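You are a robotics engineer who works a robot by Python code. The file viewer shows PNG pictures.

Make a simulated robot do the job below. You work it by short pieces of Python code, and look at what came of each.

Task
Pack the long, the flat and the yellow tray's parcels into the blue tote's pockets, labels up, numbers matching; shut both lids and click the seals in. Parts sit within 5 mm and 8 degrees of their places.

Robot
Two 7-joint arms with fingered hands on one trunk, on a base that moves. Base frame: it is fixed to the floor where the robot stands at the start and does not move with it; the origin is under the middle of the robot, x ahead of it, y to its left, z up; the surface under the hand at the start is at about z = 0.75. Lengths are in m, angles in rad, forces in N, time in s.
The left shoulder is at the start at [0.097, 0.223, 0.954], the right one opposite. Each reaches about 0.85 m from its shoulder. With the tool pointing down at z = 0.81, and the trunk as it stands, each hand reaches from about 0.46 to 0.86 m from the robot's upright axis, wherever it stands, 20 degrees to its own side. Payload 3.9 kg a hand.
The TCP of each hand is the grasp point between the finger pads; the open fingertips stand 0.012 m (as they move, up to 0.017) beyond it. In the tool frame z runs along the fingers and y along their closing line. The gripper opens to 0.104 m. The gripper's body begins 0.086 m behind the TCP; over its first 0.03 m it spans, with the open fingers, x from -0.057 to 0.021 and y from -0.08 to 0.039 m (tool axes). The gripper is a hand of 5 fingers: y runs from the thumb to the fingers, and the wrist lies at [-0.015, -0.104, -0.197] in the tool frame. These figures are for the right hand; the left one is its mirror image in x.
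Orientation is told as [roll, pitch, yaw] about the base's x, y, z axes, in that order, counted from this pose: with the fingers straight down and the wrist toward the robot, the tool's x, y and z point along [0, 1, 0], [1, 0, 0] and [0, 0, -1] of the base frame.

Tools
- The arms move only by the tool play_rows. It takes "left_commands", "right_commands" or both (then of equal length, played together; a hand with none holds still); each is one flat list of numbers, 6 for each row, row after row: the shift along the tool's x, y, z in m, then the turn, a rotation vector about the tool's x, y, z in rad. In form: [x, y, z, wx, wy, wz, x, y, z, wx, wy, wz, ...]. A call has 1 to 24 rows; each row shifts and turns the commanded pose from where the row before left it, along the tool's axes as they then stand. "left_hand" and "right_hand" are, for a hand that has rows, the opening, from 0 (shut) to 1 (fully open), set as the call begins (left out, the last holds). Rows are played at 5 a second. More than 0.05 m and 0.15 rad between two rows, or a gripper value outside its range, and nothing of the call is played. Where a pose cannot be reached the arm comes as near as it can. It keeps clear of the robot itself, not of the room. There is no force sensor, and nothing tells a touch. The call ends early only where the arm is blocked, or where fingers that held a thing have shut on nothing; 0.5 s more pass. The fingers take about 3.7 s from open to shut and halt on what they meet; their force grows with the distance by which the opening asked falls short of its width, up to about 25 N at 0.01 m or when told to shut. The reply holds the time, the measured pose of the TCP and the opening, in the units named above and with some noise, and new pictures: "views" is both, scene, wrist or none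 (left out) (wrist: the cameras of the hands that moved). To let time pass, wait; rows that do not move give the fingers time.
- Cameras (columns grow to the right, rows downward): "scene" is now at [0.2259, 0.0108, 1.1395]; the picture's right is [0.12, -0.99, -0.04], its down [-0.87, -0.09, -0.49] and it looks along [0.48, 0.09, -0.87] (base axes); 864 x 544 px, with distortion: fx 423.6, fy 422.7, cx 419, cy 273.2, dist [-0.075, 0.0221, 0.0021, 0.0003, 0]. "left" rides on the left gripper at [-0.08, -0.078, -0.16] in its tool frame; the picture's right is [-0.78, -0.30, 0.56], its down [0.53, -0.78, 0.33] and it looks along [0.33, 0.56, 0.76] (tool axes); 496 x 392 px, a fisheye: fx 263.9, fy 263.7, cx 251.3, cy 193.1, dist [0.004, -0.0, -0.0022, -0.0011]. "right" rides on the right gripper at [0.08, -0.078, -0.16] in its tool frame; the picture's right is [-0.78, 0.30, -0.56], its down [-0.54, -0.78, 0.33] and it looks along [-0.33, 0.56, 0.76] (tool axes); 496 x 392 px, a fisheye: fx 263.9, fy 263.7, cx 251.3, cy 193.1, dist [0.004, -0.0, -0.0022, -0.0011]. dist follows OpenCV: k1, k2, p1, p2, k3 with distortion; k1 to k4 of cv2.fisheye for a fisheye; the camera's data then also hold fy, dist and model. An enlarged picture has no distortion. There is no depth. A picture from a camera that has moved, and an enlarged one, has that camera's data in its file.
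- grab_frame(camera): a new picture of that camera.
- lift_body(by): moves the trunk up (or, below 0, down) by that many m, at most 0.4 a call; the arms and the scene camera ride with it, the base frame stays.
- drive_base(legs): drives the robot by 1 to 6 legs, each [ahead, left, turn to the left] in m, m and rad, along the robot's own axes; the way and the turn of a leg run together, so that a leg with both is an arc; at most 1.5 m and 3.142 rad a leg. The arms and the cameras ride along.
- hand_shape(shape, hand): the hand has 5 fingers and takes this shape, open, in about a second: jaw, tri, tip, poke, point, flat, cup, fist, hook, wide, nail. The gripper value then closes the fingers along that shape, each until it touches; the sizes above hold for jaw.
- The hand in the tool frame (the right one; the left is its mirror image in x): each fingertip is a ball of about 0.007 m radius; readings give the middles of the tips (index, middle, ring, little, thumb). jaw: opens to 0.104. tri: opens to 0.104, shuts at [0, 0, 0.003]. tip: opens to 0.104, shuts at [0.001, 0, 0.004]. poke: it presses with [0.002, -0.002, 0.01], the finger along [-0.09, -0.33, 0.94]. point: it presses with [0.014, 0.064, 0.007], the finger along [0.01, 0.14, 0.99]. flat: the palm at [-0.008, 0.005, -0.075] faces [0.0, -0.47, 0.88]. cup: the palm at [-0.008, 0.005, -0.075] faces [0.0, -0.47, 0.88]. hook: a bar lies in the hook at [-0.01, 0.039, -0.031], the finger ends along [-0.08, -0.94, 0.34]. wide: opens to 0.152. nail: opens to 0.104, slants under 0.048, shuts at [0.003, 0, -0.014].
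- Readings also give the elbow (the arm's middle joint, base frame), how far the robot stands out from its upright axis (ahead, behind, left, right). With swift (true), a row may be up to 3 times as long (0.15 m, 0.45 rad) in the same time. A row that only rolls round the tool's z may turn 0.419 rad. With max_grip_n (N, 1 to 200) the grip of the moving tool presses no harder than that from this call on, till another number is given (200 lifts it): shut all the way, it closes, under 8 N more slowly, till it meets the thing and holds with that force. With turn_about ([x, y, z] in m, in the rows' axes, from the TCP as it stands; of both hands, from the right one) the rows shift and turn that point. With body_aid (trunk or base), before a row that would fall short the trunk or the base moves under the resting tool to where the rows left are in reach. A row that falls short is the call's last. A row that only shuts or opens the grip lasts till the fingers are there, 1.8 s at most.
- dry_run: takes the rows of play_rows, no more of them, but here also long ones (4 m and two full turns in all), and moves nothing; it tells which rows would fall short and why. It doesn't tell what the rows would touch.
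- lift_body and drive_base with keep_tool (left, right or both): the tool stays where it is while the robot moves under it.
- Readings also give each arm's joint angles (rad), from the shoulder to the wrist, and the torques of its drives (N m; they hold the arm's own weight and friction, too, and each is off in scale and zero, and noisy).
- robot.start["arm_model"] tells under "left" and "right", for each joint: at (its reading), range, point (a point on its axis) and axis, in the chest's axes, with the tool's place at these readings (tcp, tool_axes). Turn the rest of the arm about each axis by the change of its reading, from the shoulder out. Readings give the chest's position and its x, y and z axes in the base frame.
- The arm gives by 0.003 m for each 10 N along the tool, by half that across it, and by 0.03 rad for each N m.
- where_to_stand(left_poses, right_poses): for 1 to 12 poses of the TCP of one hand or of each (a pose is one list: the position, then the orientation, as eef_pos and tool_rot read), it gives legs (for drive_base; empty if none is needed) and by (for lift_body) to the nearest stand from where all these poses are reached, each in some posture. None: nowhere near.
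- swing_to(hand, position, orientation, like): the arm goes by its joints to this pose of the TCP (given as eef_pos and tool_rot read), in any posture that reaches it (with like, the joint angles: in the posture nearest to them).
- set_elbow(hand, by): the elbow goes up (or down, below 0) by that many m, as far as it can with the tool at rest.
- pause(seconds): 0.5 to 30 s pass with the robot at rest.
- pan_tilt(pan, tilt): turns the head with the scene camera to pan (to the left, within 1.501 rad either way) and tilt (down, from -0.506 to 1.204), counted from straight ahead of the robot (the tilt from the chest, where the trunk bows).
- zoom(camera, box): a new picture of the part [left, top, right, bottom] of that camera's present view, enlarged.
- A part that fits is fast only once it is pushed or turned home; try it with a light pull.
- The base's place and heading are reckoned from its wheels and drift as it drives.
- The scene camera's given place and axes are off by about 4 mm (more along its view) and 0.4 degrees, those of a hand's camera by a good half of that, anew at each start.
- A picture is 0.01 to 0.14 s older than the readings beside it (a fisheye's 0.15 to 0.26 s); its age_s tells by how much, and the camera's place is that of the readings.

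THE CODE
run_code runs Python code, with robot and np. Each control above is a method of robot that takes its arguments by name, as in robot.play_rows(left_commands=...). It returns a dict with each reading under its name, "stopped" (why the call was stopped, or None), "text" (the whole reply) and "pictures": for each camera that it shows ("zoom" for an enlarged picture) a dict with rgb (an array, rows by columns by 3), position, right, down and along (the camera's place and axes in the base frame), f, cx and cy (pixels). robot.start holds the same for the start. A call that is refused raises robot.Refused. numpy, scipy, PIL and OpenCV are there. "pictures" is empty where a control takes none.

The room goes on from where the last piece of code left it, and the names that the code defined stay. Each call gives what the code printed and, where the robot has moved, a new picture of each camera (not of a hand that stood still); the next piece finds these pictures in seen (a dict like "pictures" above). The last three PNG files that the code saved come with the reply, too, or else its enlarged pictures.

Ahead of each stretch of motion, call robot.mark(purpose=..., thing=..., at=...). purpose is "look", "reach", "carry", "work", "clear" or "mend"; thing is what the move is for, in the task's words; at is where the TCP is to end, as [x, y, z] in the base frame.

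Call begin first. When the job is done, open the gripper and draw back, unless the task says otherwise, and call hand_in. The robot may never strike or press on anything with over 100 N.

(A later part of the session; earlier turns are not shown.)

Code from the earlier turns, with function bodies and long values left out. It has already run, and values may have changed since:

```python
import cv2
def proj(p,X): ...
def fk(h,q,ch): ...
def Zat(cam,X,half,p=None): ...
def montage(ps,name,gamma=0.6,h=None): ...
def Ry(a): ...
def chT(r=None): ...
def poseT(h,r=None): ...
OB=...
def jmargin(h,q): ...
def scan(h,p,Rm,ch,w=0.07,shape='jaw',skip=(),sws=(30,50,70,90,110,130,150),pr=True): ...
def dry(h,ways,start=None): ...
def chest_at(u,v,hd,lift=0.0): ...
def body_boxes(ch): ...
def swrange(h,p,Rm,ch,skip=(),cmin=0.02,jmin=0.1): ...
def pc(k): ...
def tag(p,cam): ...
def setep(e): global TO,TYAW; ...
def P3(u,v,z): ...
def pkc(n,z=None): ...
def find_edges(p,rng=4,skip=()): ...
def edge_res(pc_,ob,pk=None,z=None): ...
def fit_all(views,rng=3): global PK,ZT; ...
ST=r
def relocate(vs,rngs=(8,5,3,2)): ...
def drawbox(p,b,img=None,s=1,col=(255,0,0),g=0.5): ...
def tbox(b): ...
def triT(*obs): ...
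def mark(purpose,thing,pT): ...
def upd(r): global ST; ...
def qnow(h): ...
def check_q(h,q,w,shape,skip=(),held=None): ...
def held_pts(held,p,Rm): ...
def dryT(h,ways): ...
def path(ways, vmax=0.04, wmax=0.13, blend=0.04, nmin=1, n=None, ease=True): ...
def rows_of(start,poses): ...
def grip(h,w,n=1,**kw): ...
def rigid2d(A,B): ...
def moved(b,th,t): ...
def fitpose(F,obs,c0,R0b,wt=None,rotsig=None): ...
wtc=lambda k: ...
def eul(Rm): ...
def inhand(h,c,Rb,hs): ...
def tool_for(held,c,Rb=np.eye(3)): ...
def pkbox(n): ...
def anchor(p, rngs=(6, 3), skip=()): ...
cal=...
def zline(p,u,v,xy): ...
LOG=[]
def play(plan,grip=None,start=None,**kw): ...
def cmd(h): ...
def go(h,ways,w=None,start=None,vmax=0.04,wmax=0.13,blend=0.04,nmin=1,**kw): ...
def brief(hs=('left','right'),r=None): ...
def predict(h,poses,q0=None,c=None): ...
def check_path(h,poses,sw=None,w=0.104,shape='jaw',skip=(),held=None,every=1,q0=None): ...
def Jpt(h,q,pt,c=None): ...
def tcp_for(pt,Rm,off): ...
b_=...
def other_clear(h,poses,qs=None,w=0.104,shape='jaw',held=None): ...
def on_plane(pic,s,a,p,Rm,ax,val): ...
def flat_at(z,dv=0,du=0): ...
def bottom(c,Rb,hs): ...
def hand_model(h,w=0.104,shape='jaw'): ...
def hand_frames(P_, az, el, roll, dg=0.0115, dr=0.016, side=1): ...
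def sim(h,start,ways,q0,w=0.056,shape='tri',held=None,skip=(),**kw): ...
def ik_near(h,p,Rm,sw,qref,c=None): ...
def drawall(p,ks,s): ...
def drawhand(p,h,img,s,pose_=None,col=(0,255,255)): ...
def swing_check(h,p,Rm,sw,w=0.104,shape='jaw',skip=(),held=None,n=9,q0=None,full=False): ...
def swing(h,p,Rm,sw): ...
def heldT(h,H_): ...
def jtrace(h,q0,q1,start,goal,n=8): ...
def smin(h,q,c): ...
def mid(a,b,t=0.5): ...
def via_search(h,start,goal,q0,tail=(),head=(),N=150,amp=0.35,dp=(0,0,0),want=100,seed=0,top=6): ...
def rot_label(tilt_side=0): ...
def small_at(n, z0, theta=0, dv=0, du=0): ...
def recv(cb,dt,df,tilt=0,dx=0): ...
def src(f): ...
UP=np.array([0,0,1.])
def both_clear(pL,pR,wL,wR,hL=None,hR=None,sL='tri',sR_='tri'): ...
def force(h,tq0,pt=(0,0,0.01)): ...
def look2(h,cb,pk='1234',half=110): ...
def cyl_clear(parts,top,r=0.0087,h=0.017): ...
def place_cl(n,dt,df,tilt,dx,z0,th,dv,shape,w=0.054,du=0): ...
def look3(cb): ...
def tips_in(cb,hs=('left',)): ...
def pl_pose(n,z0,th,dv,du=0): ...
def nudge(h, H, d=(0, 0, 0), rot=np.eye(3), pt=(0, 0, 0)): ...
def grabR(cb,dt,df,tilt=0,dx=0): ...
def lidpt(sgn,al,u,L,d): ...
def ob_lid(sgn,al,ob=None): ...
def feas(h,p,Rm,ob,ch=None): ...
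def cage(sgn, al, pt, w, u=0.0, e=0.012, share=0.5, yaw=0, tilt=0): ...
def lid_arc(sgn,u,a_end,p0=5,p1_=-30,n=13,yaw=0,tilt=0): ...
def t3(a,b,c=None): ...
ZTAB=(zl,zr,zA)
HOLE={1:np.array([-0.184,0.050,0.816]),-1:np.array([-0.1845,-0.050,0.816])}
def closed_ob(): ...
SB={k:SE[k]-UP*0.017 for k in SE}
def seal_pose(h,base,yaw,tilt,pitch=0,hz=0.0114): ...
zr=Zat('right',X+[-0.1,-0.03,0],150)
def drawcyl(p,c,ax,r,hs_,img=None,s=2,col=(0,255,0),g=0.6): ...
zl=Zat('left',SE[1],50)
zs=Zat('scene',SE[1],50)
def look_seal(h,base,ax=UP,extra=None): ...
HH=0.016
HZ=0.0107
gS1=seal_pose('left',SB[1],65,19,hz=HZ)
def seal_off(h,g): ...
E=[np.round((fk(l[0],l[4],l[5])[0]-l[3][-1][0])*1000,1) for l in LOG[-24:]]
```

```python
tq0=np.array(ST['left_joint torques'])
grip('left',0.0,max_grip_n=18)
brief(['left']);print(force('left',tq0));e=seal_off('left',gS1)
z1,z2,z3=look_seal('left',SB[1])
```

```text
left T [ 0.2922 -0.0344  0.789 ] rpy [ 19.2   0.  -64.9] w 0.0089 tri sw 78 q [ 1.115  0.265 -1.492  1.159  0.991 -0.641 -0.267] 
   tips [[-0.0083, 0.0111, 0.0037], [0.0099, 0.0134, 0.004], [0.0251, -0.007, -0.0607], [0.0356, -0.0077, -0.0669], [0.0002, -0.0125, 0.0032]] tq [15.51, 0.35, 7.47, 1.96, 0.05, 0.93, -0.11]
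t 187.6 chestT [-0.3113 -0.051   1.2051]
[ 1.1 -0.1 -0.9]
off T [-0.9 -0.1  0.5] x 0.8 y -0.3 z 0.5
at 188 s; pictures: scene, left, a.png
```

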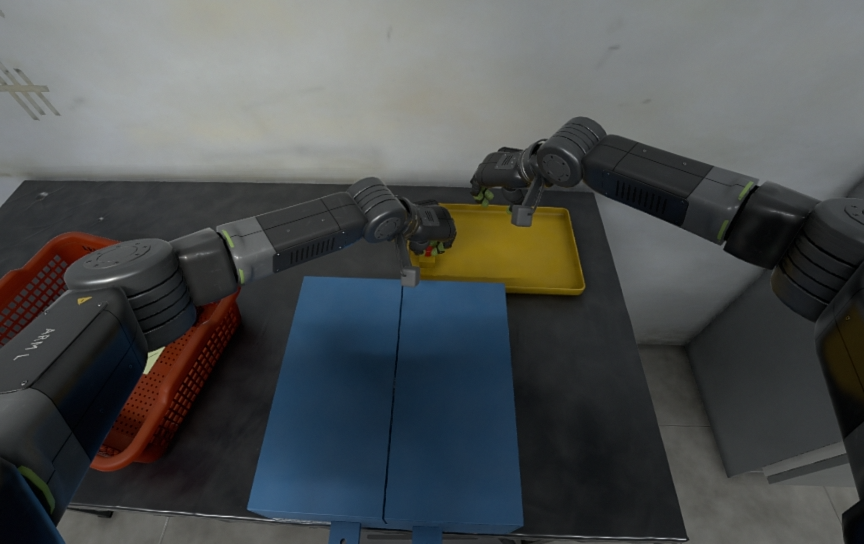

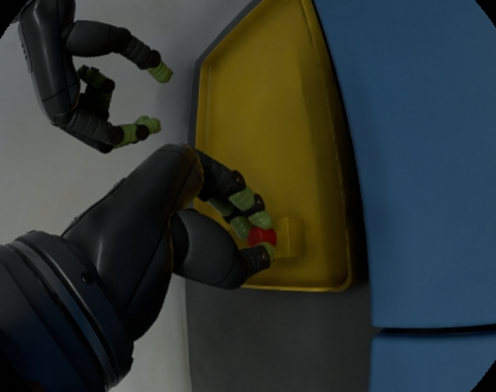

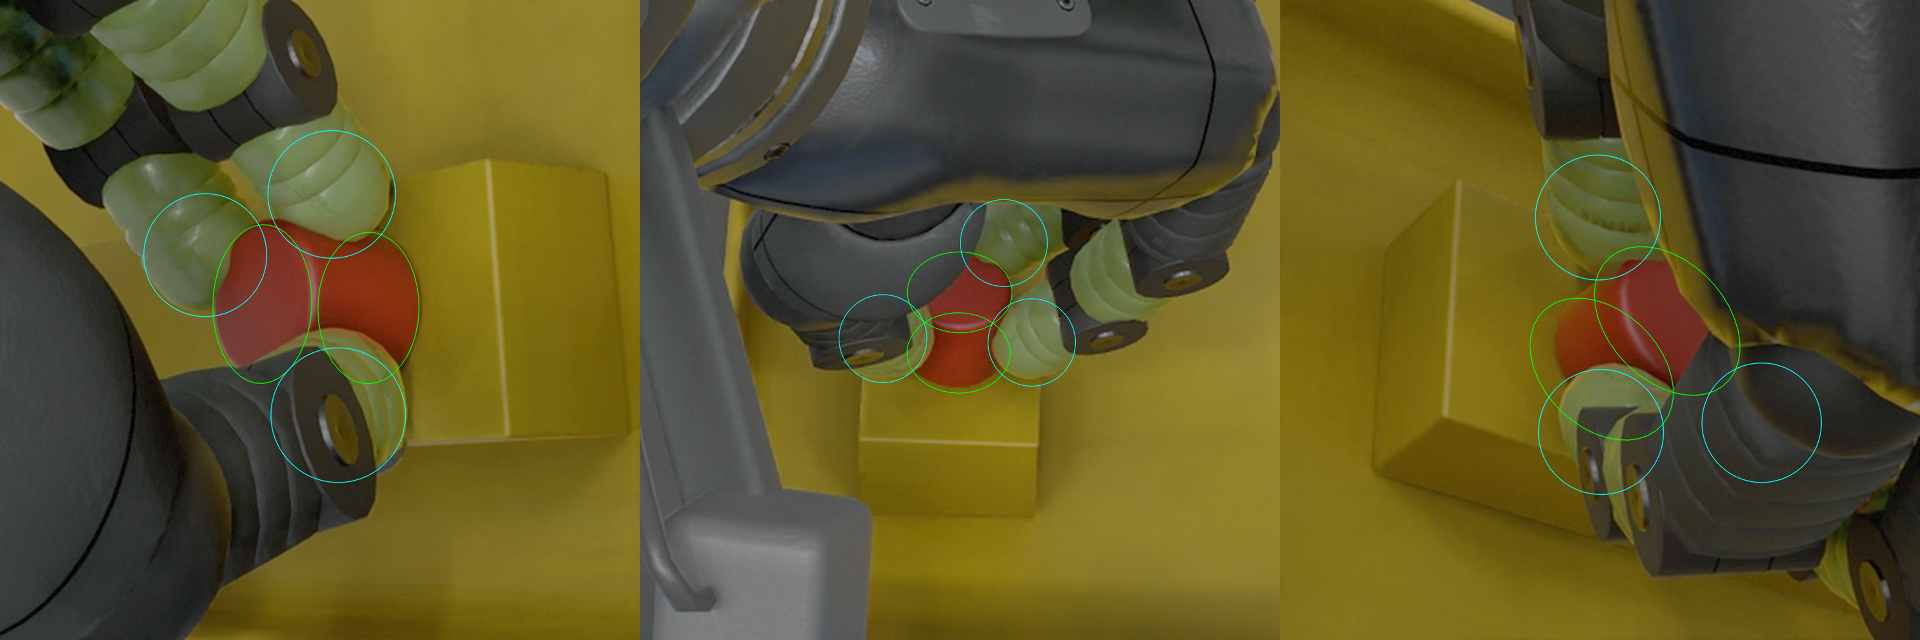

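```python
p,Rm=cmd('left');p0,R0_=poseT('left')
SL=(R0_.T@(SB[1]-p0),R0_.T@UP)
mark('carry','first seal',p+UP*0.045)
go('left',[(p+UP*0.045,Rm)],vmax=0.009)
upd(robot.pause(seconds=0.5))
brief(['left'])
def sealT(h,S): p,Rm=poseT(h);return p+Rm@S[0],Rm@S[1]
z1,z2,z3=look_seal('left',*sealT('left',SL))
```

```text
left err mm [ 2.2  1.7 -0.2] deg [ 0.08 -0.18  0.1 ]
["left joints allow a turn about the tool's z of: [1.047, -2.269]"]
left T [ 0.2934 -0.0329  0.8336] rpy [ 19.2   0.  -64.9] w 0.0088 tri sw 79 q [ 1.187  0.307 -1.491  1.262  1.011 -0.716 -0.218] 
   tips [[-0.0083, 0.0111, 0.0037], [0.0099, 0.0134, 0.004], [0.0252, -0.0051, -0.0642], [0.0368, -0.0058, -0.0708], [0.0005, -0.0116, 0.0034]] tq [15.42, 0.0, 8.03, 2.05, 0.05, 0.98, 0.01]
t 190.0 chestT [-0.3121 -0.0521  1.2043]
at 190 s; pictures: scene, left, a.png
```

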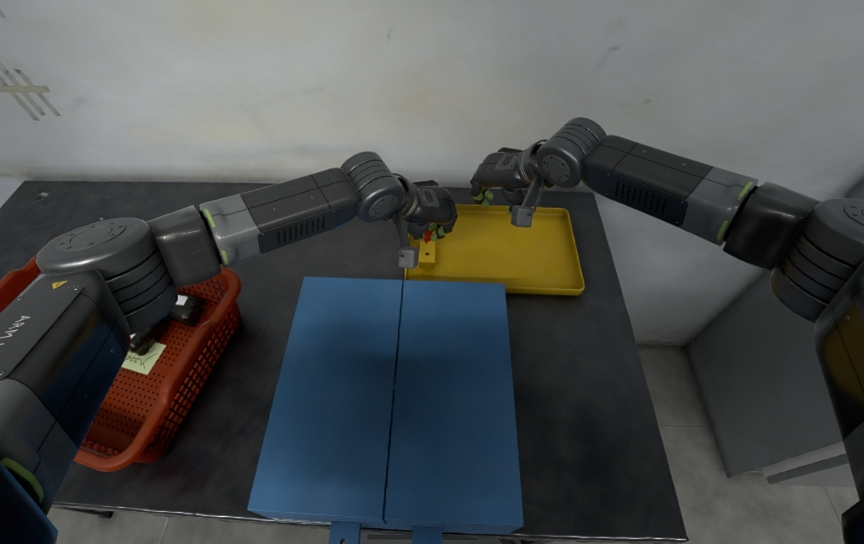

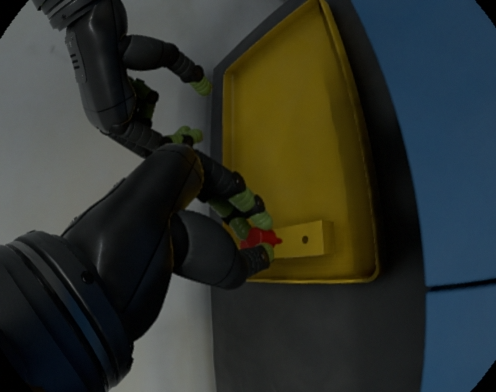

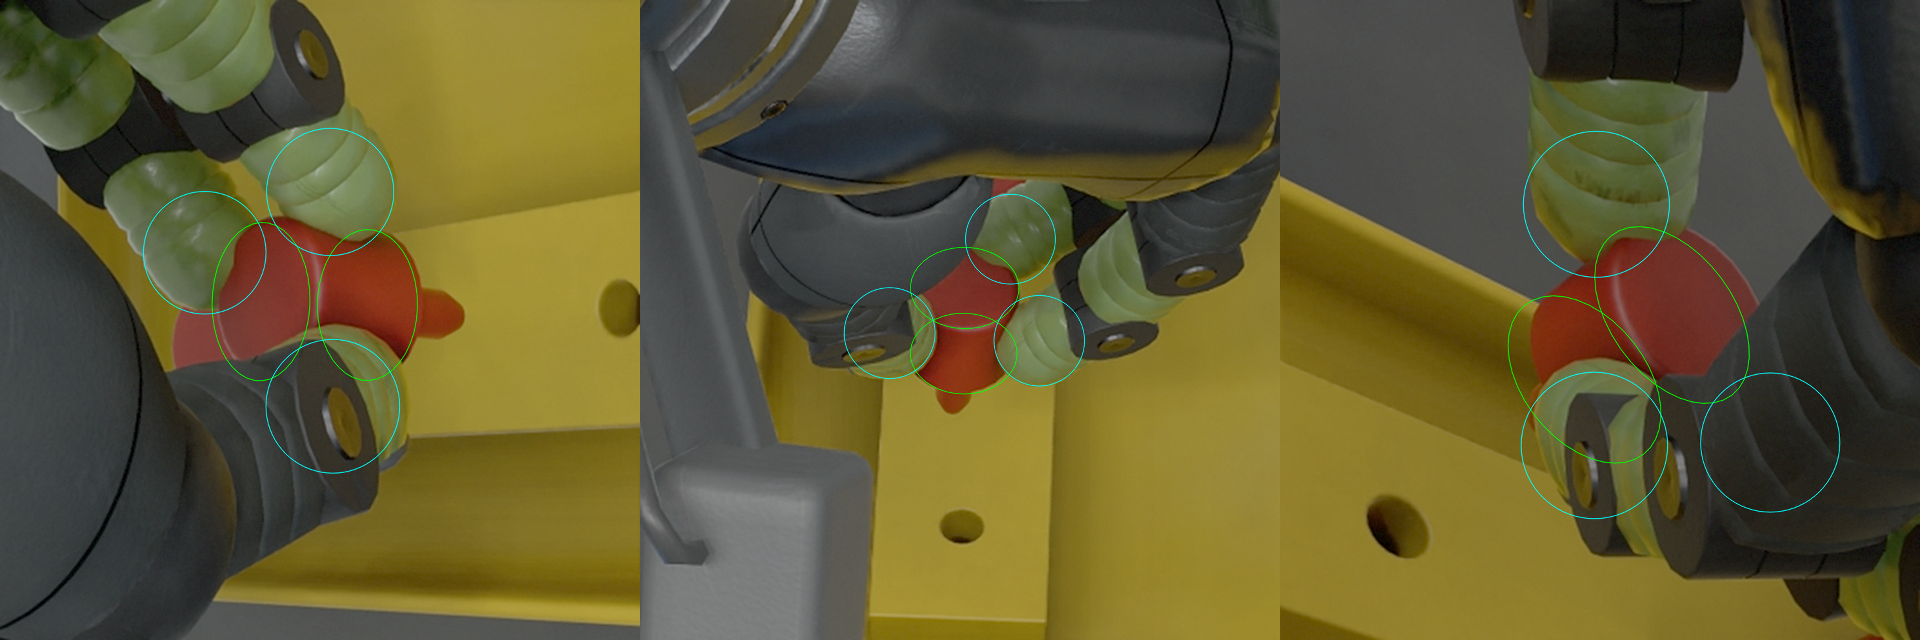

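```python
ZS1=(z1,z2,z3,poseT('left'))
OB.pop('seal1')
SB[2]=SB[2]+[0,0.0012,0];gS2=seal_pose('right',SB[2],58,19,hz=HZ)
sL=cmd('left');sR=cmd('right')
cL=(np.array([0.18,0.11,0.935]),seal_pose('left',HOLE[1],98,19)[1])
plL=path([sL,(sL[0]+[-0.02,0.05,0.09],mid(sL,cL)[1]),cL],blend=0.04,vmax=0.035)
plR=[sR]*2+path([sR,(gS2[0]+[0,-0.02,0.05],gS2[1]),(gS2[0]+UP*0.03,gS2[1])],vmax=0.03,blend=0.02)
oc=both_clear(plL,plR+[gS2],0.01,0.032);print(oc,len(plL),len(plR))
sim('left',sL,plL,qnow('left'),0.01);sim('right',sR,plR[2:],qnow('right'),0.032)
t=dryT('left',plL).split('\n')[0]+dryT('right',plR+[gS2]).split('\n')[0];print(t);assert t.count('every')==2 and min(oc)>0.03
mark('reach','second seal',gS2[0])
play({'left':plL,'right':plR})
upd(robot.pause(seconds=0.5))
brief(['left','right'])
z1,z2,z3=look_seal('right',SB[2])
b_,a_=sealT('left',SL);zs=Zat('scene',b_,45);zl=Zat('left',b_,45);zr=Zat('right',b_,40);ZS1b=(zl,zs,zr,poseT('left'))
montage([drawcyl(z,b_,a_,0.0087,(0,HH)) for z in(zl,zs,zr)],'b.png',gamma=1,h=540)
```

```text
[0.045, 0.055, 0.06, 0.071, 0.085, 0.071, 0.065, 0.069, 0.073, 0.081] 9 9
   left n8 sw 79->83 jmin 0.74 dq 0.17 arm 0.117 body 0.245 err 0.000 (0.0528, 'index', 'lids') [ 1.25  0.88 -1.35  1.73  1.76 -0.96 -1.17]
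   right n6 sw 88->84 jmin 0.55 dq 0.10 arm 0.112 body 0.230 err 0.000 (0.0182, 'index', 'seal2') [ 1.24  0.15 -1.57  0.85  1.13 -0.61 -0.22]
every row is in reachright hand would fall short: row 10 (row 10: the arm would meet the other arm; short by 0.007 m and 0.0 rad; the last pose is in reach with the trunk moved by -0.05 m; with body_aid the robot looks for a place from which the rows are in reach)
Traceback (most recent call last):
  File "code170", line 11, in <module>
    t=dryT('left',plL).split('\n')[0]+dryT('right',plR+[gS2]).split('\n')[0];print(t);assert t.count('every')==2 and min(oc)>0.03
                                                                                             ^^^^^^^^^^^^^^^^^^^^^^^^^^^^^^^^^^^^
AssertionError
at 190 s; pictures: scene
```

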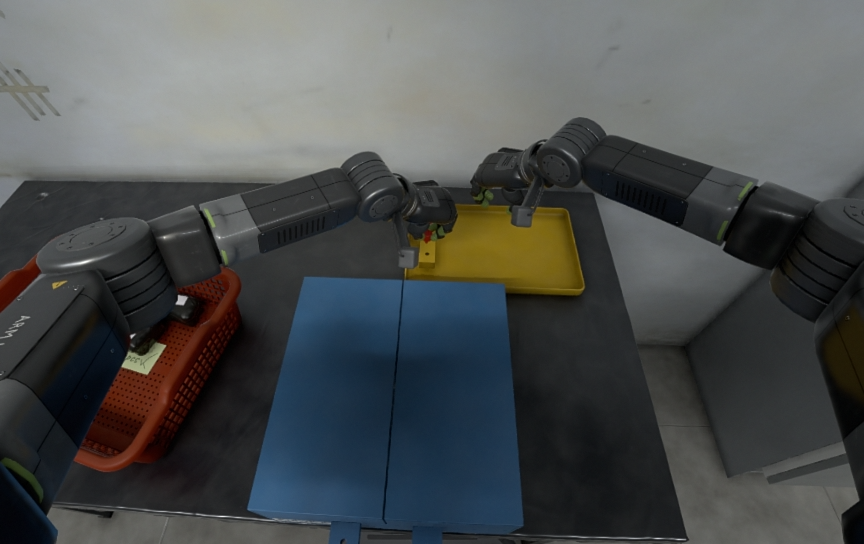

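```python
def dry2(pL,pR):
    n=max(len(pL),len(pR));a={}
    for h,pp in(('left',pL),('right',pR)):
        r_=rows_of(cmd(h),pp);a[h+'_commands']=[float(x) for x in np.vstack([r_,np.zeros((n-len(r_),6))]).ravel()]
    return robot.dry_run(**a)['text'].split('\n')[0]
t=dry2(plL,plR+[gS2]);print(t);assert t.startswith('every')
mark('reach','second seal',gS2[0])
play({'left':plL,'right':plR})
upd(robot.pause(seconds=0.5))
brief(['left','right'])
z1,z2,z3=look_seal('right',SB[2])
b_,a_=sealT('left',SL);zs=Zat('scene',b_,45);zl=Zat('left',b_,45);zr=Zat('right',b_,40);ZS1b=(zl,zs,zr,poseT('left'))
montage([drawcyl(z,b_,a_,0.0087,(0,HH)) for z in(zl,zs,zr)],'b.png',gamma=1,h=540)
```

```text
every row is in reach
left err mm [-0.3 -0.5  0.8] deg [ 0.14 -0.22 -0.08]
right err mm [ 1.  -1.8 -0.1] deg [ 0.07 -0.    0.11]
["left joints allow a turn about the tool's z of: [2.618, -2.967]", "right joints allow a turn about the tool's z of: [0.0, -0.524]"]
left T [0.1796 0.1095 0.9357] rpy [ 19.2   0.1 -98.1] w 0.0085 tri sw 81 q [ 1.232  0.874 -1.323  1.745  1.733 -0.969 -1.15 ] 
   tips [[-0.0098, 0.0088, 0.0024], [0.0084, 0.0127, 0.0038], [0.0252, -0.0051, -0.0642], [0.0368, -0.0058, -0.0708], [0.0011, -0.0138, 0.0032]] tq [12.54, 2.45, 8.81, 1.17, 0.49, 0.8, -0.03]
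right T [ 0.3631 -0.0362  0.8186] rpy [-19.   -0.1  58. ] w 0.0306 tri sw 85 q [ 1.244  0.164 -1.574  0.876  1.134 -0.609 -0.209] 
   tips [[0.009, 0.023, 0.0037], [-0.0087, 0.0237, 0.0037], [-0.025, -0.0065, -0.055], [-0.0359, -0.0083, -0.0625], [0.0, -0.0242, 0.0025]] tq [19.53, -0.26, 5.86, 1.38, -0.08, 0.86, 0.03]
t 193.5 chestT [-0.311  -0.0491  1.2051]
at 194 s; pictures: scene, right, left, a.png, b.png
```

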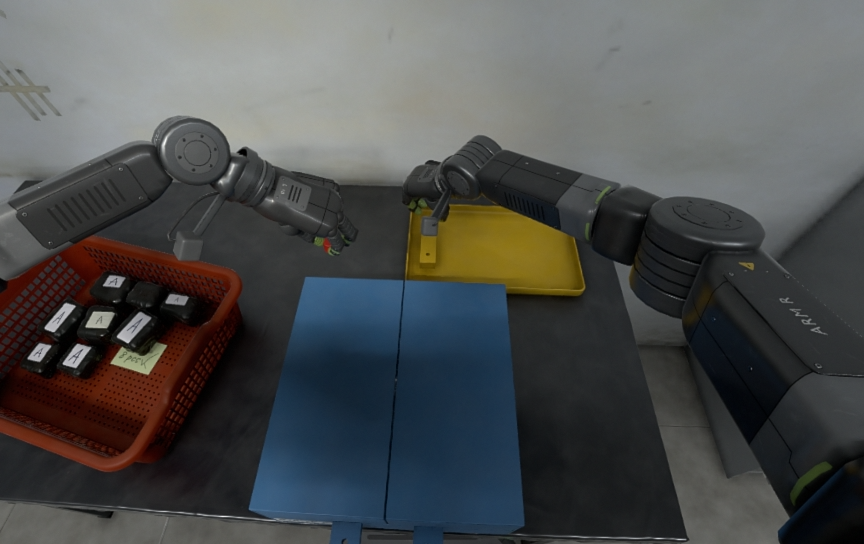

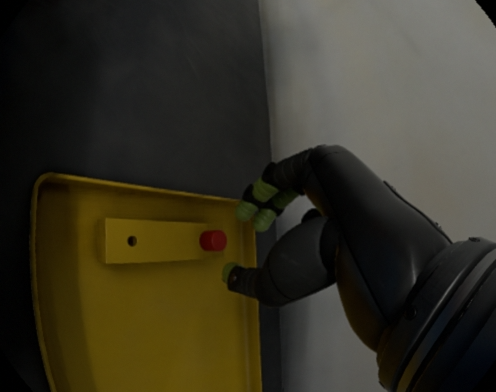

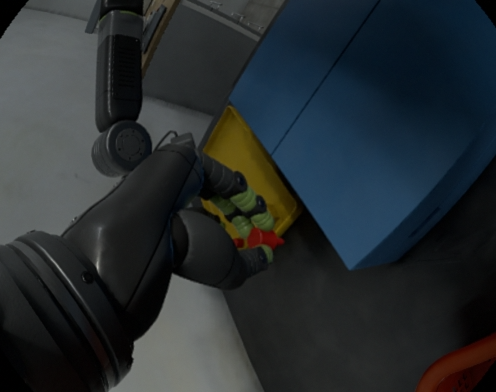

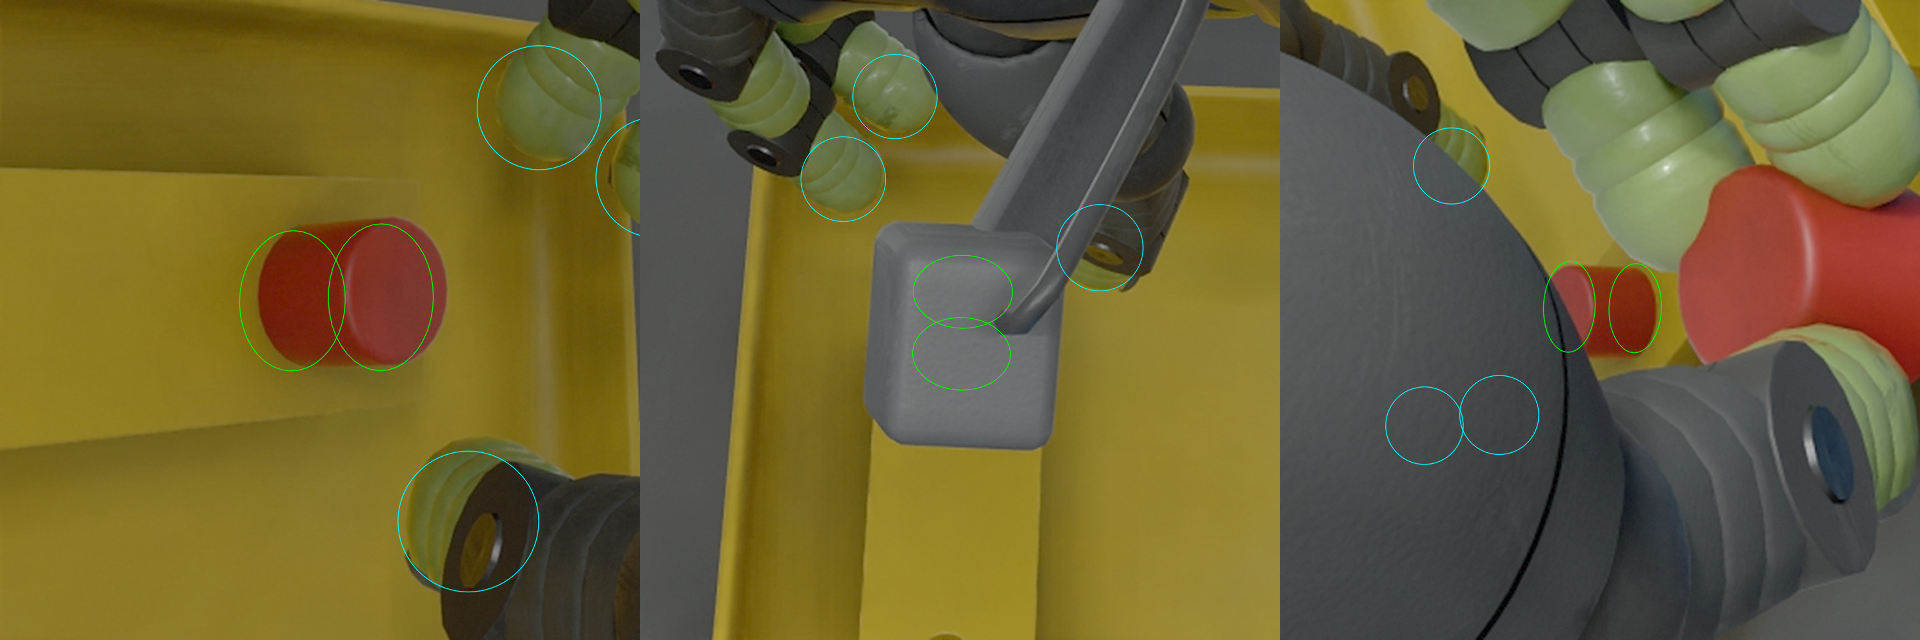

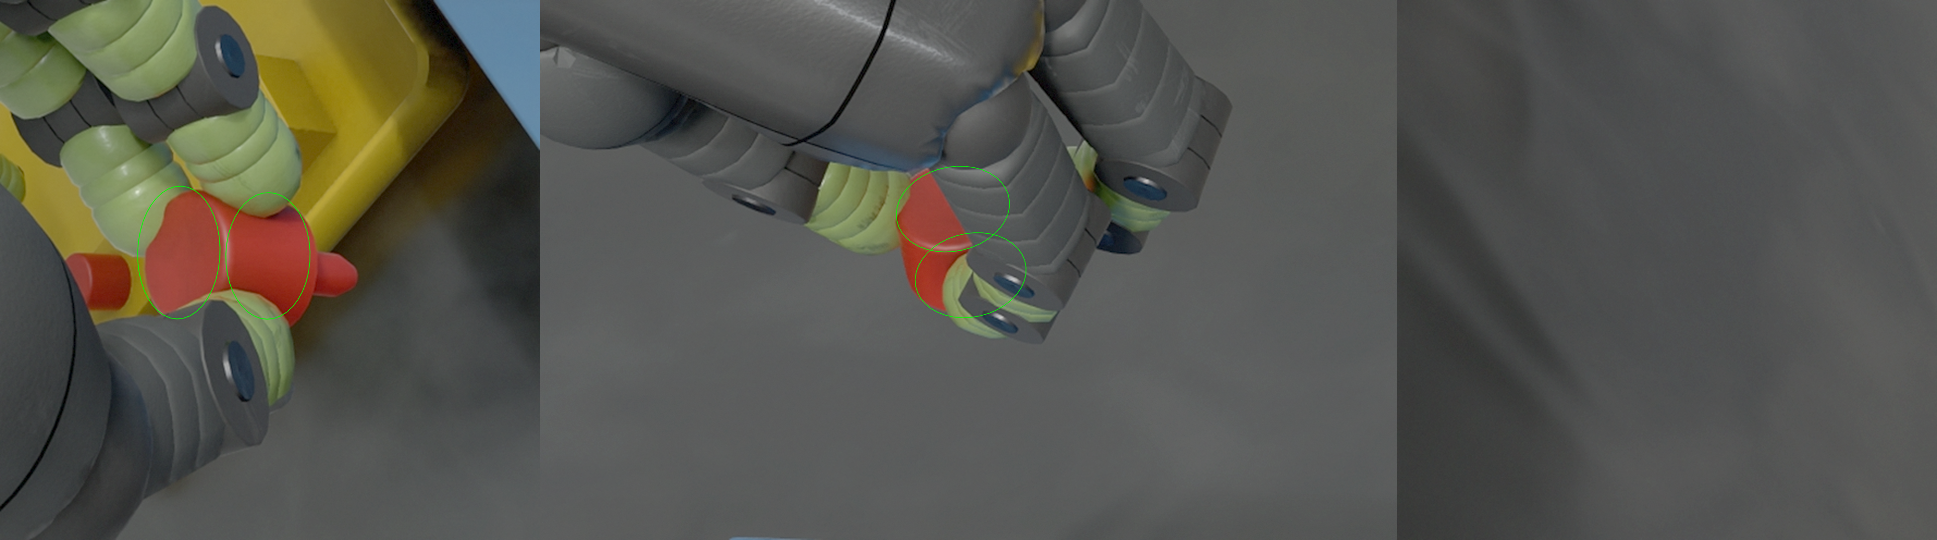

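```python
pl=path([cmd('right'),(gS2[0]+[-0.0008,0.0005,0.0006],gS2[1])],vmax=0.016)
play({'left':[cmd('left')]*len(pl),'right':pl},{'right':0.027},max_grip_n=8)
upd(robot.pause(seconds=0.5))
brief(['left','right']);e=seal_off('right',gS2)
z1,z2,z3=look_seal('right',SB[2])
b_,a_=sealT('left',SL);zs=Zat('scene',b_,45);zl=Zat('left',b_,45)
montage([drawcyl(z,b_,a_,0.0087,(0,HH)) for z in(zl,zs)],'b.png',gamma=1,h=540)
```

```text
left err mm [-0.4 -0.3  0.8] deg [ 0.14 -0.22 -0.08]
right err mm [ 0.2 -0.4 -0.6] deg [ 0.07 -0.    0.11]
["left joints allow a turn about the tool's z of: [2.618, -2.967]", "right joints allow a turn about the tool's z of: [0.0, 0.0]"]
left T [0.1797 0.1096 0.9357] rpy [ 19.2   0.2 -98.1] w 0.0093 tri sw 81 q [ 1.232  0.874 -1.323  1.745  1.733 -0.969 -1.15 ] 
   tips [[-0.0094, 0.0102, 0.0036], [0.0081, 0.0115, 0.0039], [0.0252, -0.0051, -0.0642], [0.0368, -0.0058, -0.0708], [-0.0002, -0.0146, 0.0025]] tq [12.49, 1.88, 8.86, 1.43, 0.48, 0.79, -0.02]
right T [ 0.3618 -0.0347  0.7887] rpy [-19.   -0.1  58. ] w 0.028 tri sw 84 q [ 1.192  0.119 -1.567  0.78   1.145 -0.555 -0.267] 
   tips [[0.0095, 0.0196, 0.0037], [-0.0091, 0.0199, 0.004], [-0.0249, -0.0062, -0.0564], [-0.0375, -0.0081, -0.0618], [0.0006, -0.0216, 0.0027]] tq [18.86, -0.4, 5.11, 1.52, -0.08, 0.88, 0.06]
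t 195.4 chestT [-0.311  -0.0491  1.2051]
off T [-0.2 -0.3  0.2] x -0.1 y -0.3 z 0.2
at 195 s; pictures: scene, right, a.png, b.png
```

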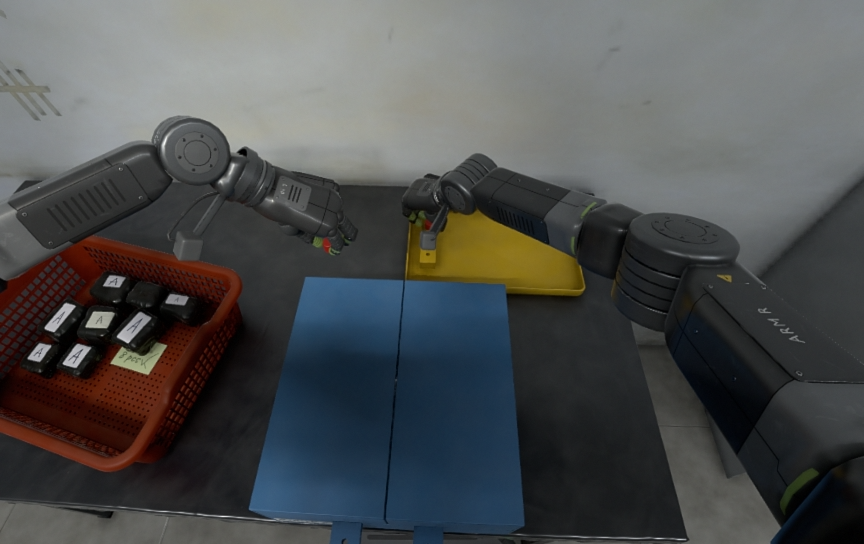

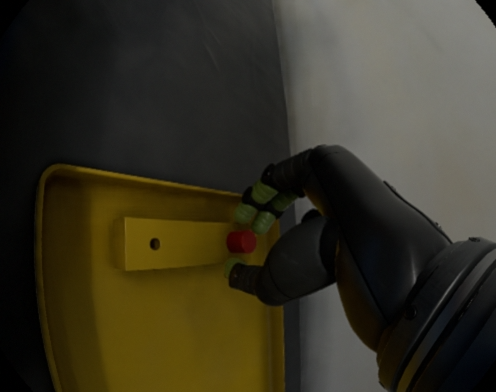

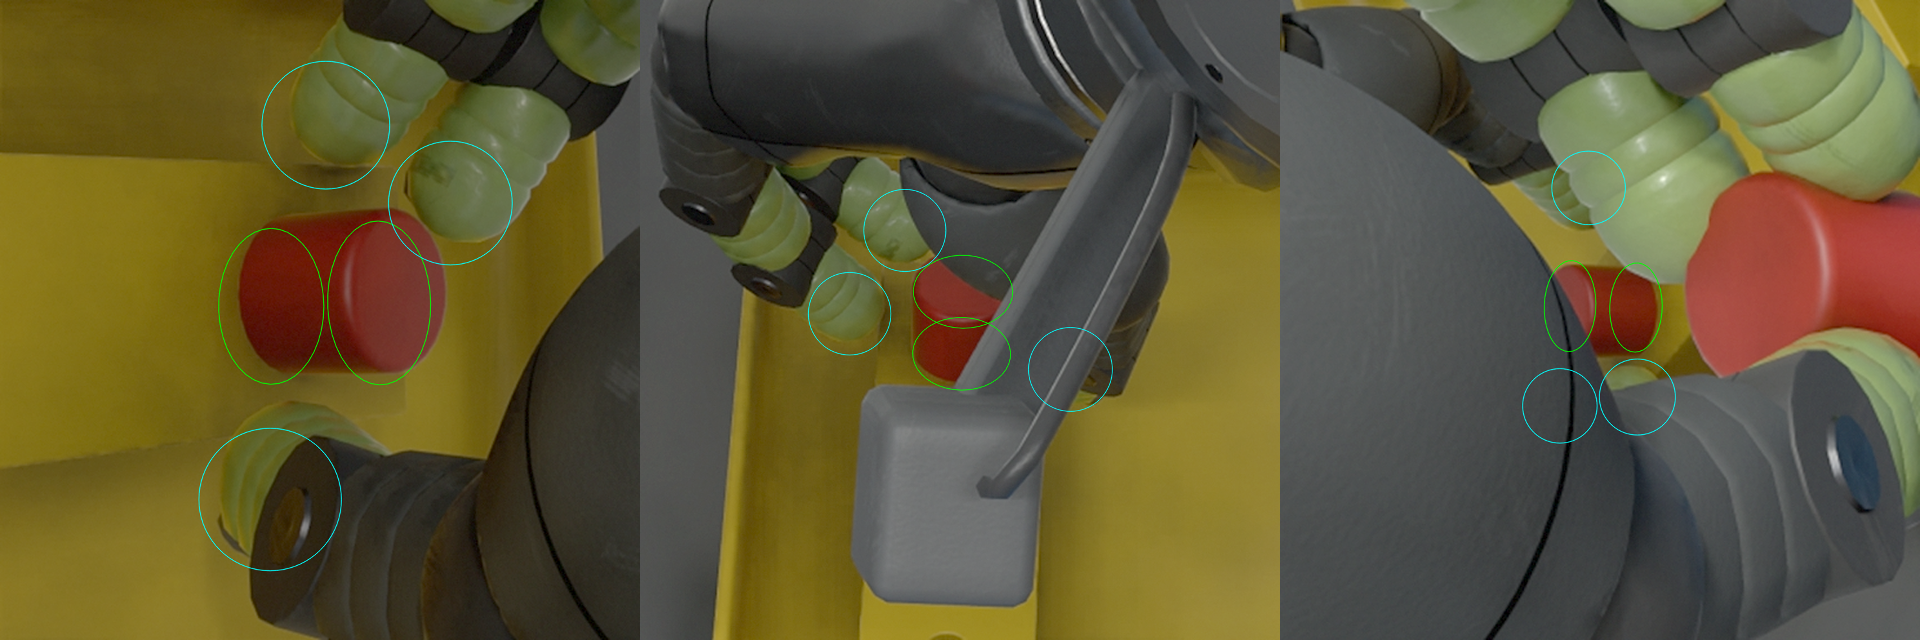

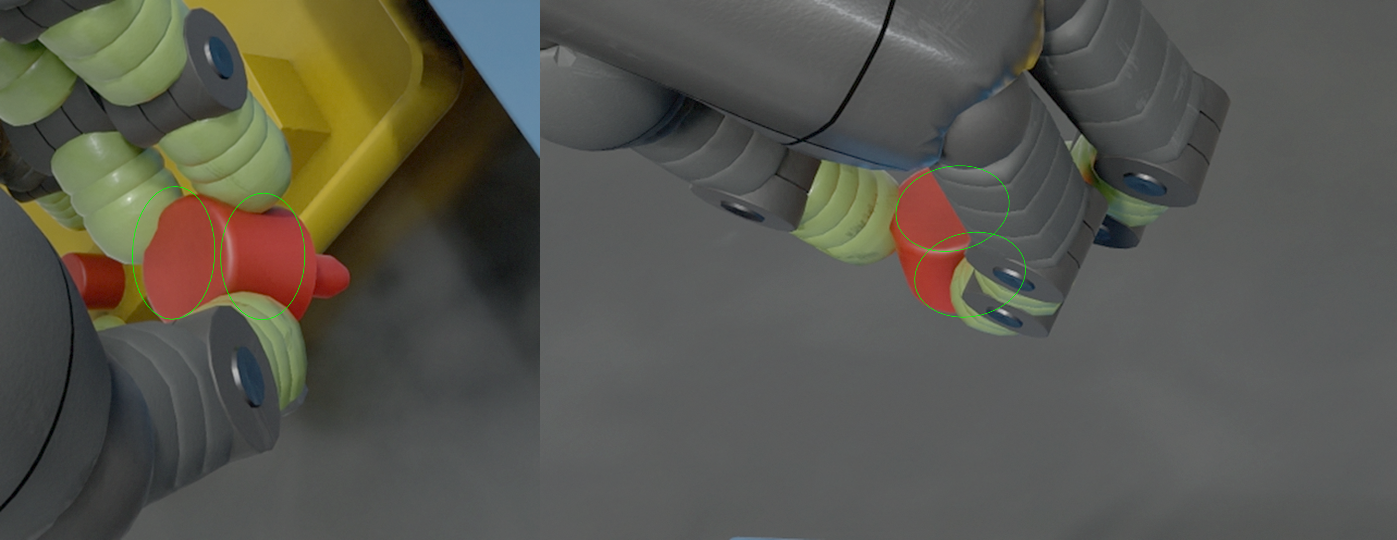

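```python
grip('right',0.0,max_grip_n=8)
brief(['right']);e=seal_off('right',gS2)
z1,z2,z3=look_seal('right',SB[2]);import shutil;shutil.copy('a.png','c.png')
p,Rm=cmd('right');p0,R0_=poseT('right')
SR=(R0_.T@(SB[2]-p0),R0_.T@UP)
if 0.007<ST['right_gripper_width']<0.0125:
    mark('carry','second seal',p+UP*0.035)
    go('right',[(p+UP*0.035,Rm)],vmax=0.009)
    brief(['left','right'])
    z1,z2,z3=look_seal('right',*sealT('right',SR))
b_,a_=sealT('left',SL);zs=Zat('scene',b_,45);zl=Zat('left',b_,45)
montage([drawcyl(z,b_,a_,0.0087,(0,HH)) for z in(zl,zs)],'b.png',gamma=1,h=540)
```

```text
right T [ 0.3617 -0.0348  0.7889] rpy [-19.   -0.1  58. ] w 0.0118 tri sw 84 q [ 1.192  0.12  -1.567  0.78   1.145 -0.555 -0.267] 
   tips [[0.0088, 0.0107, 0.0041], [-0.0088, 0.0123, 0.0035], [-0.0239, -0.0067, -0.0615], [-0.0347, -0.0078, -0.0674], [-0.0004, -0.0147, 0.0031]] tq [18.68, -1.46, 5.19, 0.74, 0.03, 0.75, -0.04]
t 197.1 chestT [-0.3111 -0.049   1.2051]
off T [-0.3 -0.4  0.4] x -0.1 y -0.5 z 0.4
right err mm [ 1.9 -0.5 -0.8] deg [ 0.07 -0.   -0.  ]
["right joints allow a turn about the tool's z of: [1.571, -0.524]"]
left T [0.1796 0.1097 0.9357] rpy [ 19.2   0.2 -98.1] w 0.0093 tri sw 81 q [ 1.232  0.874 -1.323  1.745  1.733 -0.969 -1.15 ] 
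   tips [[-0.0094, 0.0102, 0.0036], [0.0081, 0.0115, 0.0039], [0.0252, -0.0051, -0.0642], [0.0368, -0.0058, -0.0708], [-0.0002, -0.0146, 0.0025]] tq [12.28, 2.07, 8.91, 1.24, 0.5, 0.83, -0.01]
right T [ 0.3632 -0.0344  0.8233] rpy [-19.   -0.1  58. ] w 0.0119 tri sw 84 q [ 1.243  0.166 -1.553  0.887  1.115 -0.627 -0.206] 
   tips [[0.0089, 0.0107, 0.0031], [-0.0088, 0.0123, 0.0035], [-0.0253, -0.0049, -0.0649], [-0.0376, -0.0055, -0.07], [-0.0003, -0.0131, 0.0027]] tq [19.02, -0.47, 5.82, 1.33, -0.04, 0.76, 0.02]
t 198.7 chestT [-0.311  -0.0492  1.2051]
at 199 s; pictures: scene, right, c.png, a.png, b.png
```

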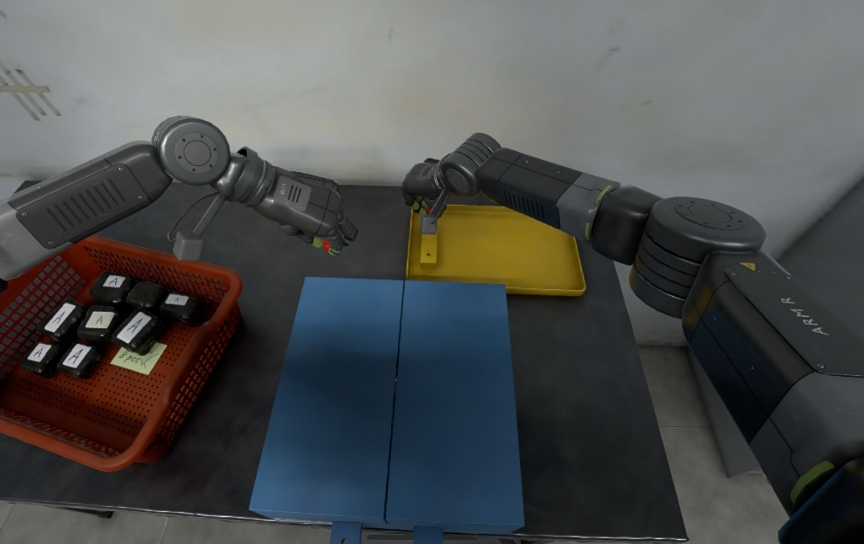

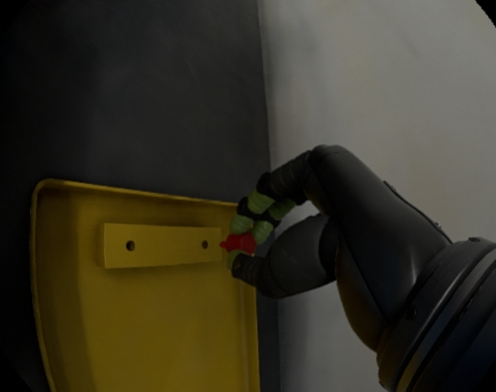

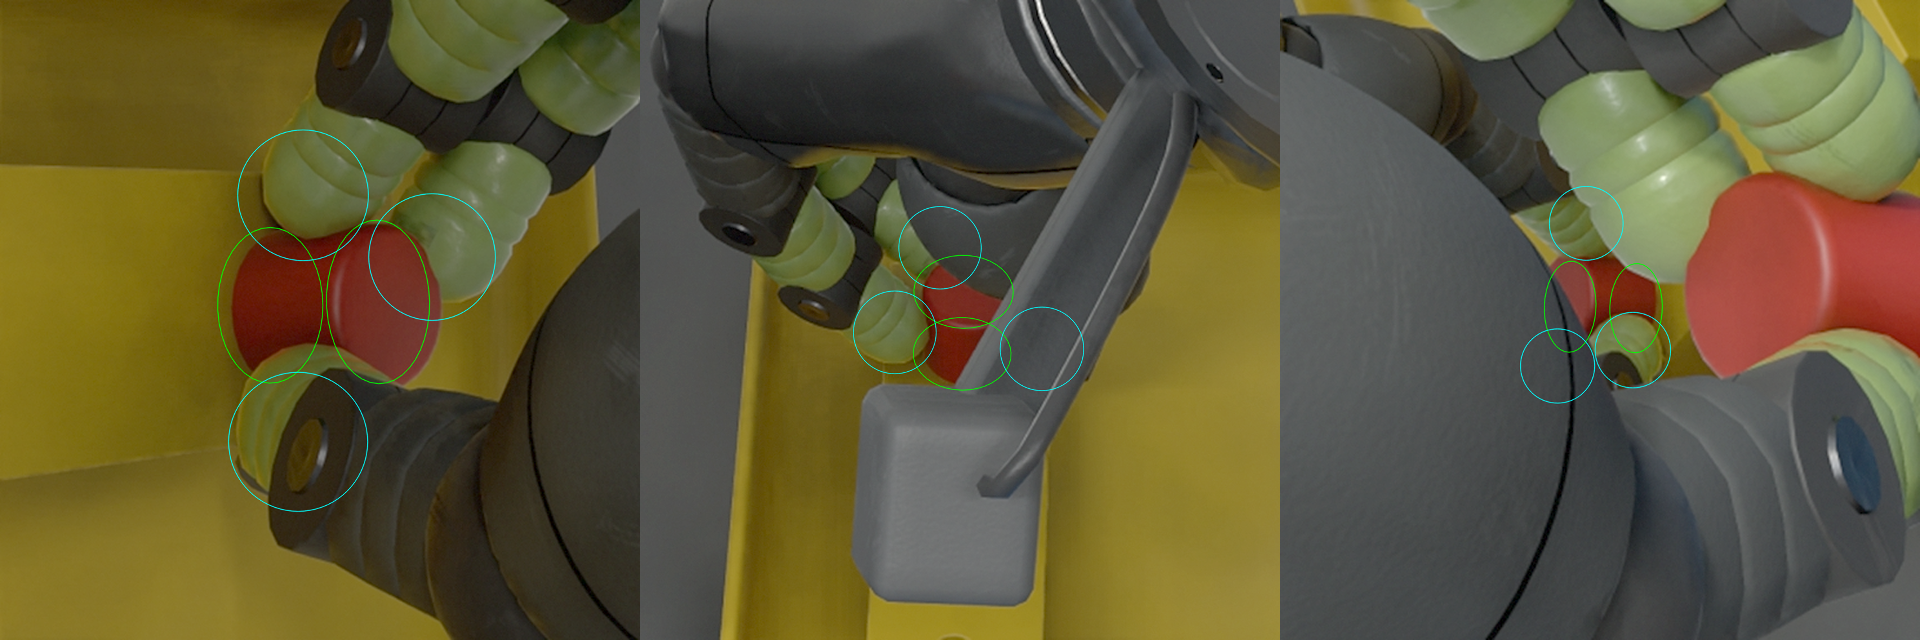

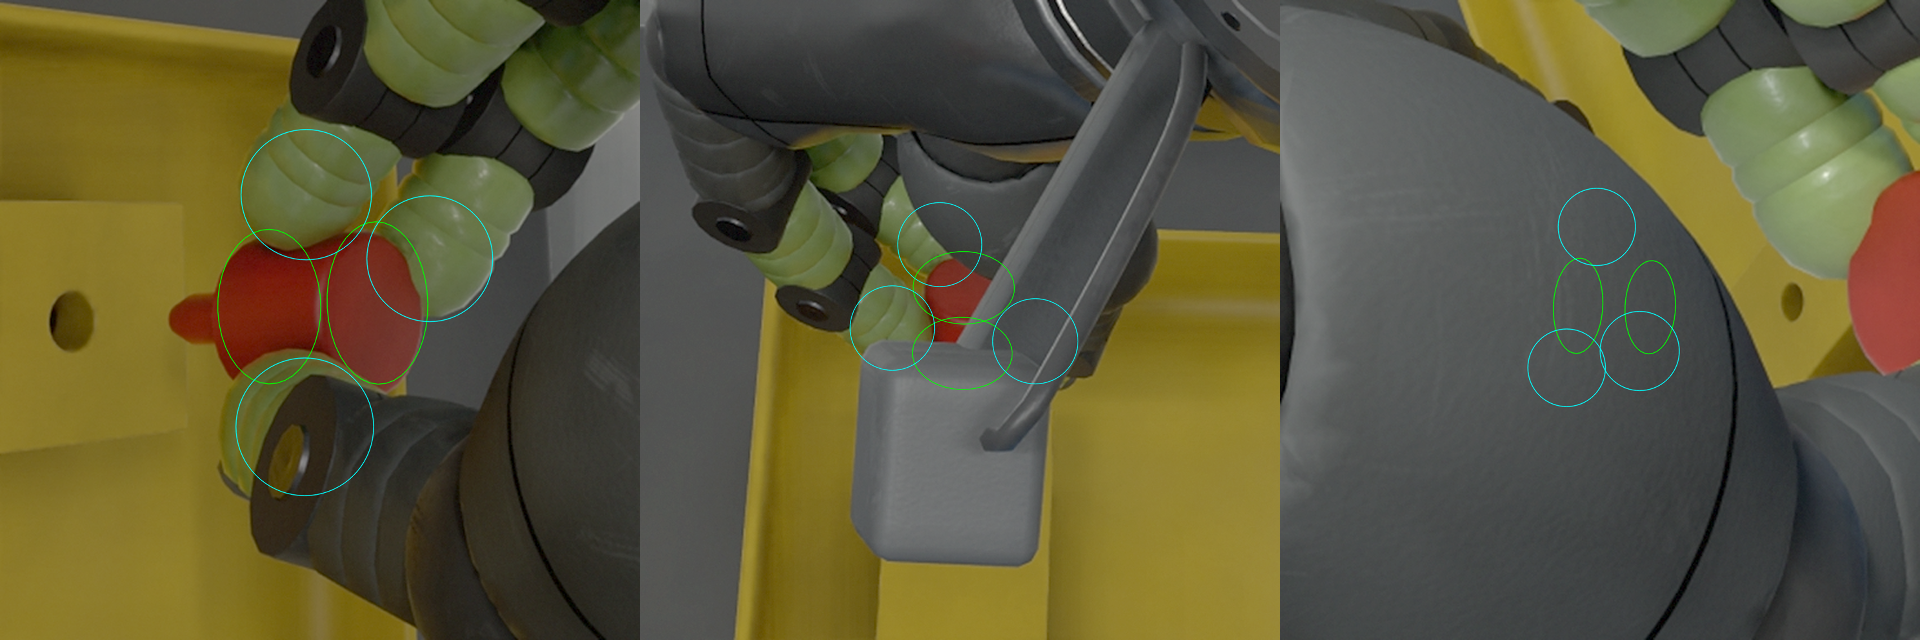

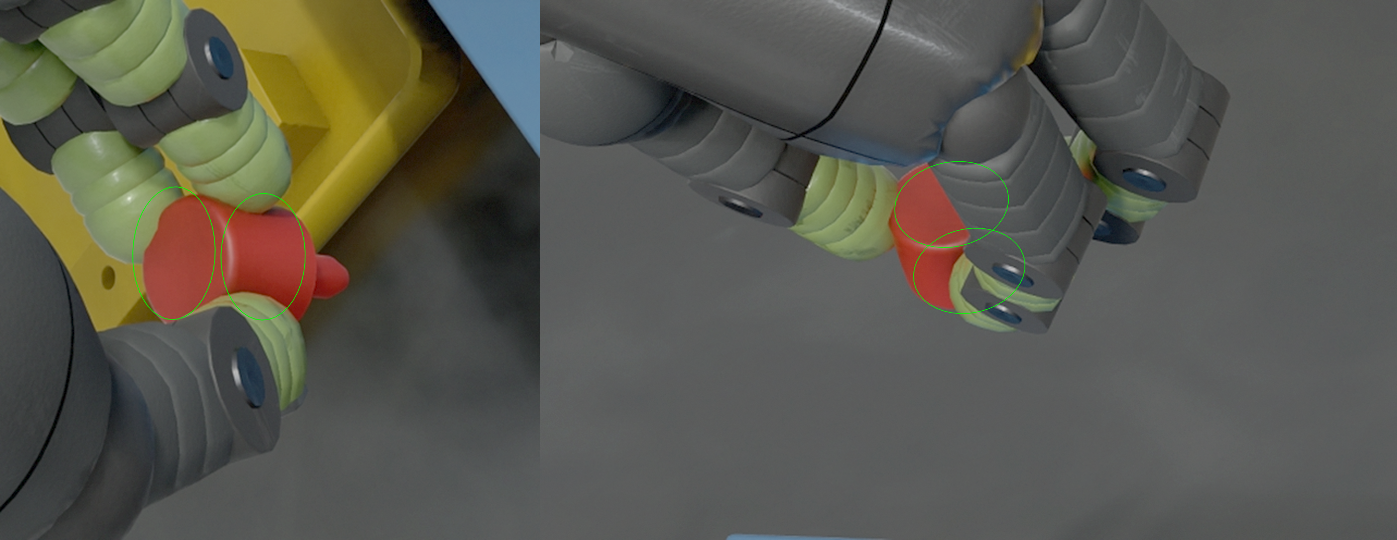

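```python
OB.pop('seal2')
sR=cmd('right');cR=(np.array([0.18,-0.12,0.935]),seal_pose('right',HOLE[-1],98,19)[1])
plR=path([sR,(sR[0]+[-0.05,-0.035,0.09],mid(sR,cR)[1]),cR],blend=0.04,vmax=0.035)
oc=other_clear('right',plR,None,0.012,'tri');sim('right',sR,plR,qnow('right'),0.012);assert min(oc)>0.04
mark('carry','second seal',cR[0])
play({'right':plR})
brief(['left','right'])
cands=[(k,v) for k,v in list(globals().items()) if isinstance(v,dict) and 'rgb' in v and v.get('cam') in('left','right')]+[('t%d'%i,v) for i,v in enumerate(ZTAB[:2])]
Fp=np.array([[u,v,0] for u in np.arange(-1.15,-0.6,0.05) for v in np.arange(-0.4,0.36,0.05)]);res_=[]
for k,v in cands:
    c_=cal(v);q=proj(c_,Fp);H_,W_=v['rgb'].shape[:2];ok=((Fp-c_['position'])@c_['along']>0.05)&(q[:,0]>0)&(q[:,0]<W_)&(q[:,1]>0)&(q[:,1]<H_);res_.append((ok.mean(),k,v,q[ok]))
res_.sort(key=lambda x:-x[0]);print([(round(a,2),k) for a,k,_,_ in res_[:6]])
ims=[]
for a,k,v,q in res_[:3]:
    im=(255*(v['rgb']/255.)**0.6).astype(np.uint8).copy()
    for x in q:cv2.circle(im,tuple(np.round(x).astype(int).tolist()),1,(255,0,0),-1)
    ims.append(im)
montage(ims,'a.png',gamma=1,h=520)
```

```text
right n8 sw 84->85 jmin 0.62 dq 0.15 arm 0.126 body 0.235 err 0.000 (0.0483, 'index', 'holder') [ 1.32  0.81 -1.47  1.82  1.59 -0.84 -0.86]
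right err mm [ 1.3 -2.6 -0.5] deg [-0.27  0.29 -0.13]
["right joints allow a turn about the tool's z of: [2.269, -2.793]"]
left T [0.18   0.1089 0.9355] rpy [ 19.2   0.2 -98.1] w 0.0083 tri sw 82 q [ 1.234  0.873 -1.323  1.744  1.735 -0.97  -1.152] 
   tips [[-0.0094, 0.0102, 0.0036], [0.0091, 0.012, 0.0033], [0.0252, -0.0051, -0.0642], [0.0368, -0.0058, -0.0708], [-0.0002, -0.0146, 0.0025]] tq [12.49, 2.54, 9.0, 1.33, 0.52, 0.81, -0.03]
right T [ 0.1813 -0.1226  0.9345] rpy [-18.7   0.2  97.9] w 0.0123 tri sw 85 q [ 1.326  0.808 -1.47   1.822  1.588 -0.845 -0.852] 
   tips [[0.0089, 0.0107, 0.0031], [-0.0088, 0.0123, 0.0035], [-0.0253, -0.0049, -0.0649], [-0.0376, -0.0055, -0.07], [-0.0003, -0.0131, 0.0027]] tq [14.58, 0.58, 7.93, 1.08, 0.18, 0.77, 0.03]
t 201.4 chestT [-0.3128 -0.0506  1.205 ]
[(np.float64(0.59), 'zb'), (np.float64(0.59), 'zb1'), (np.float64(0.47), 'zL_tote'), (np.float64(0.47), 'zL2'), (np.float64(0.44), 'gl'), (np.float64(0.43), 'R10')]
at 201 s; pictures: scene, right, a.png
```

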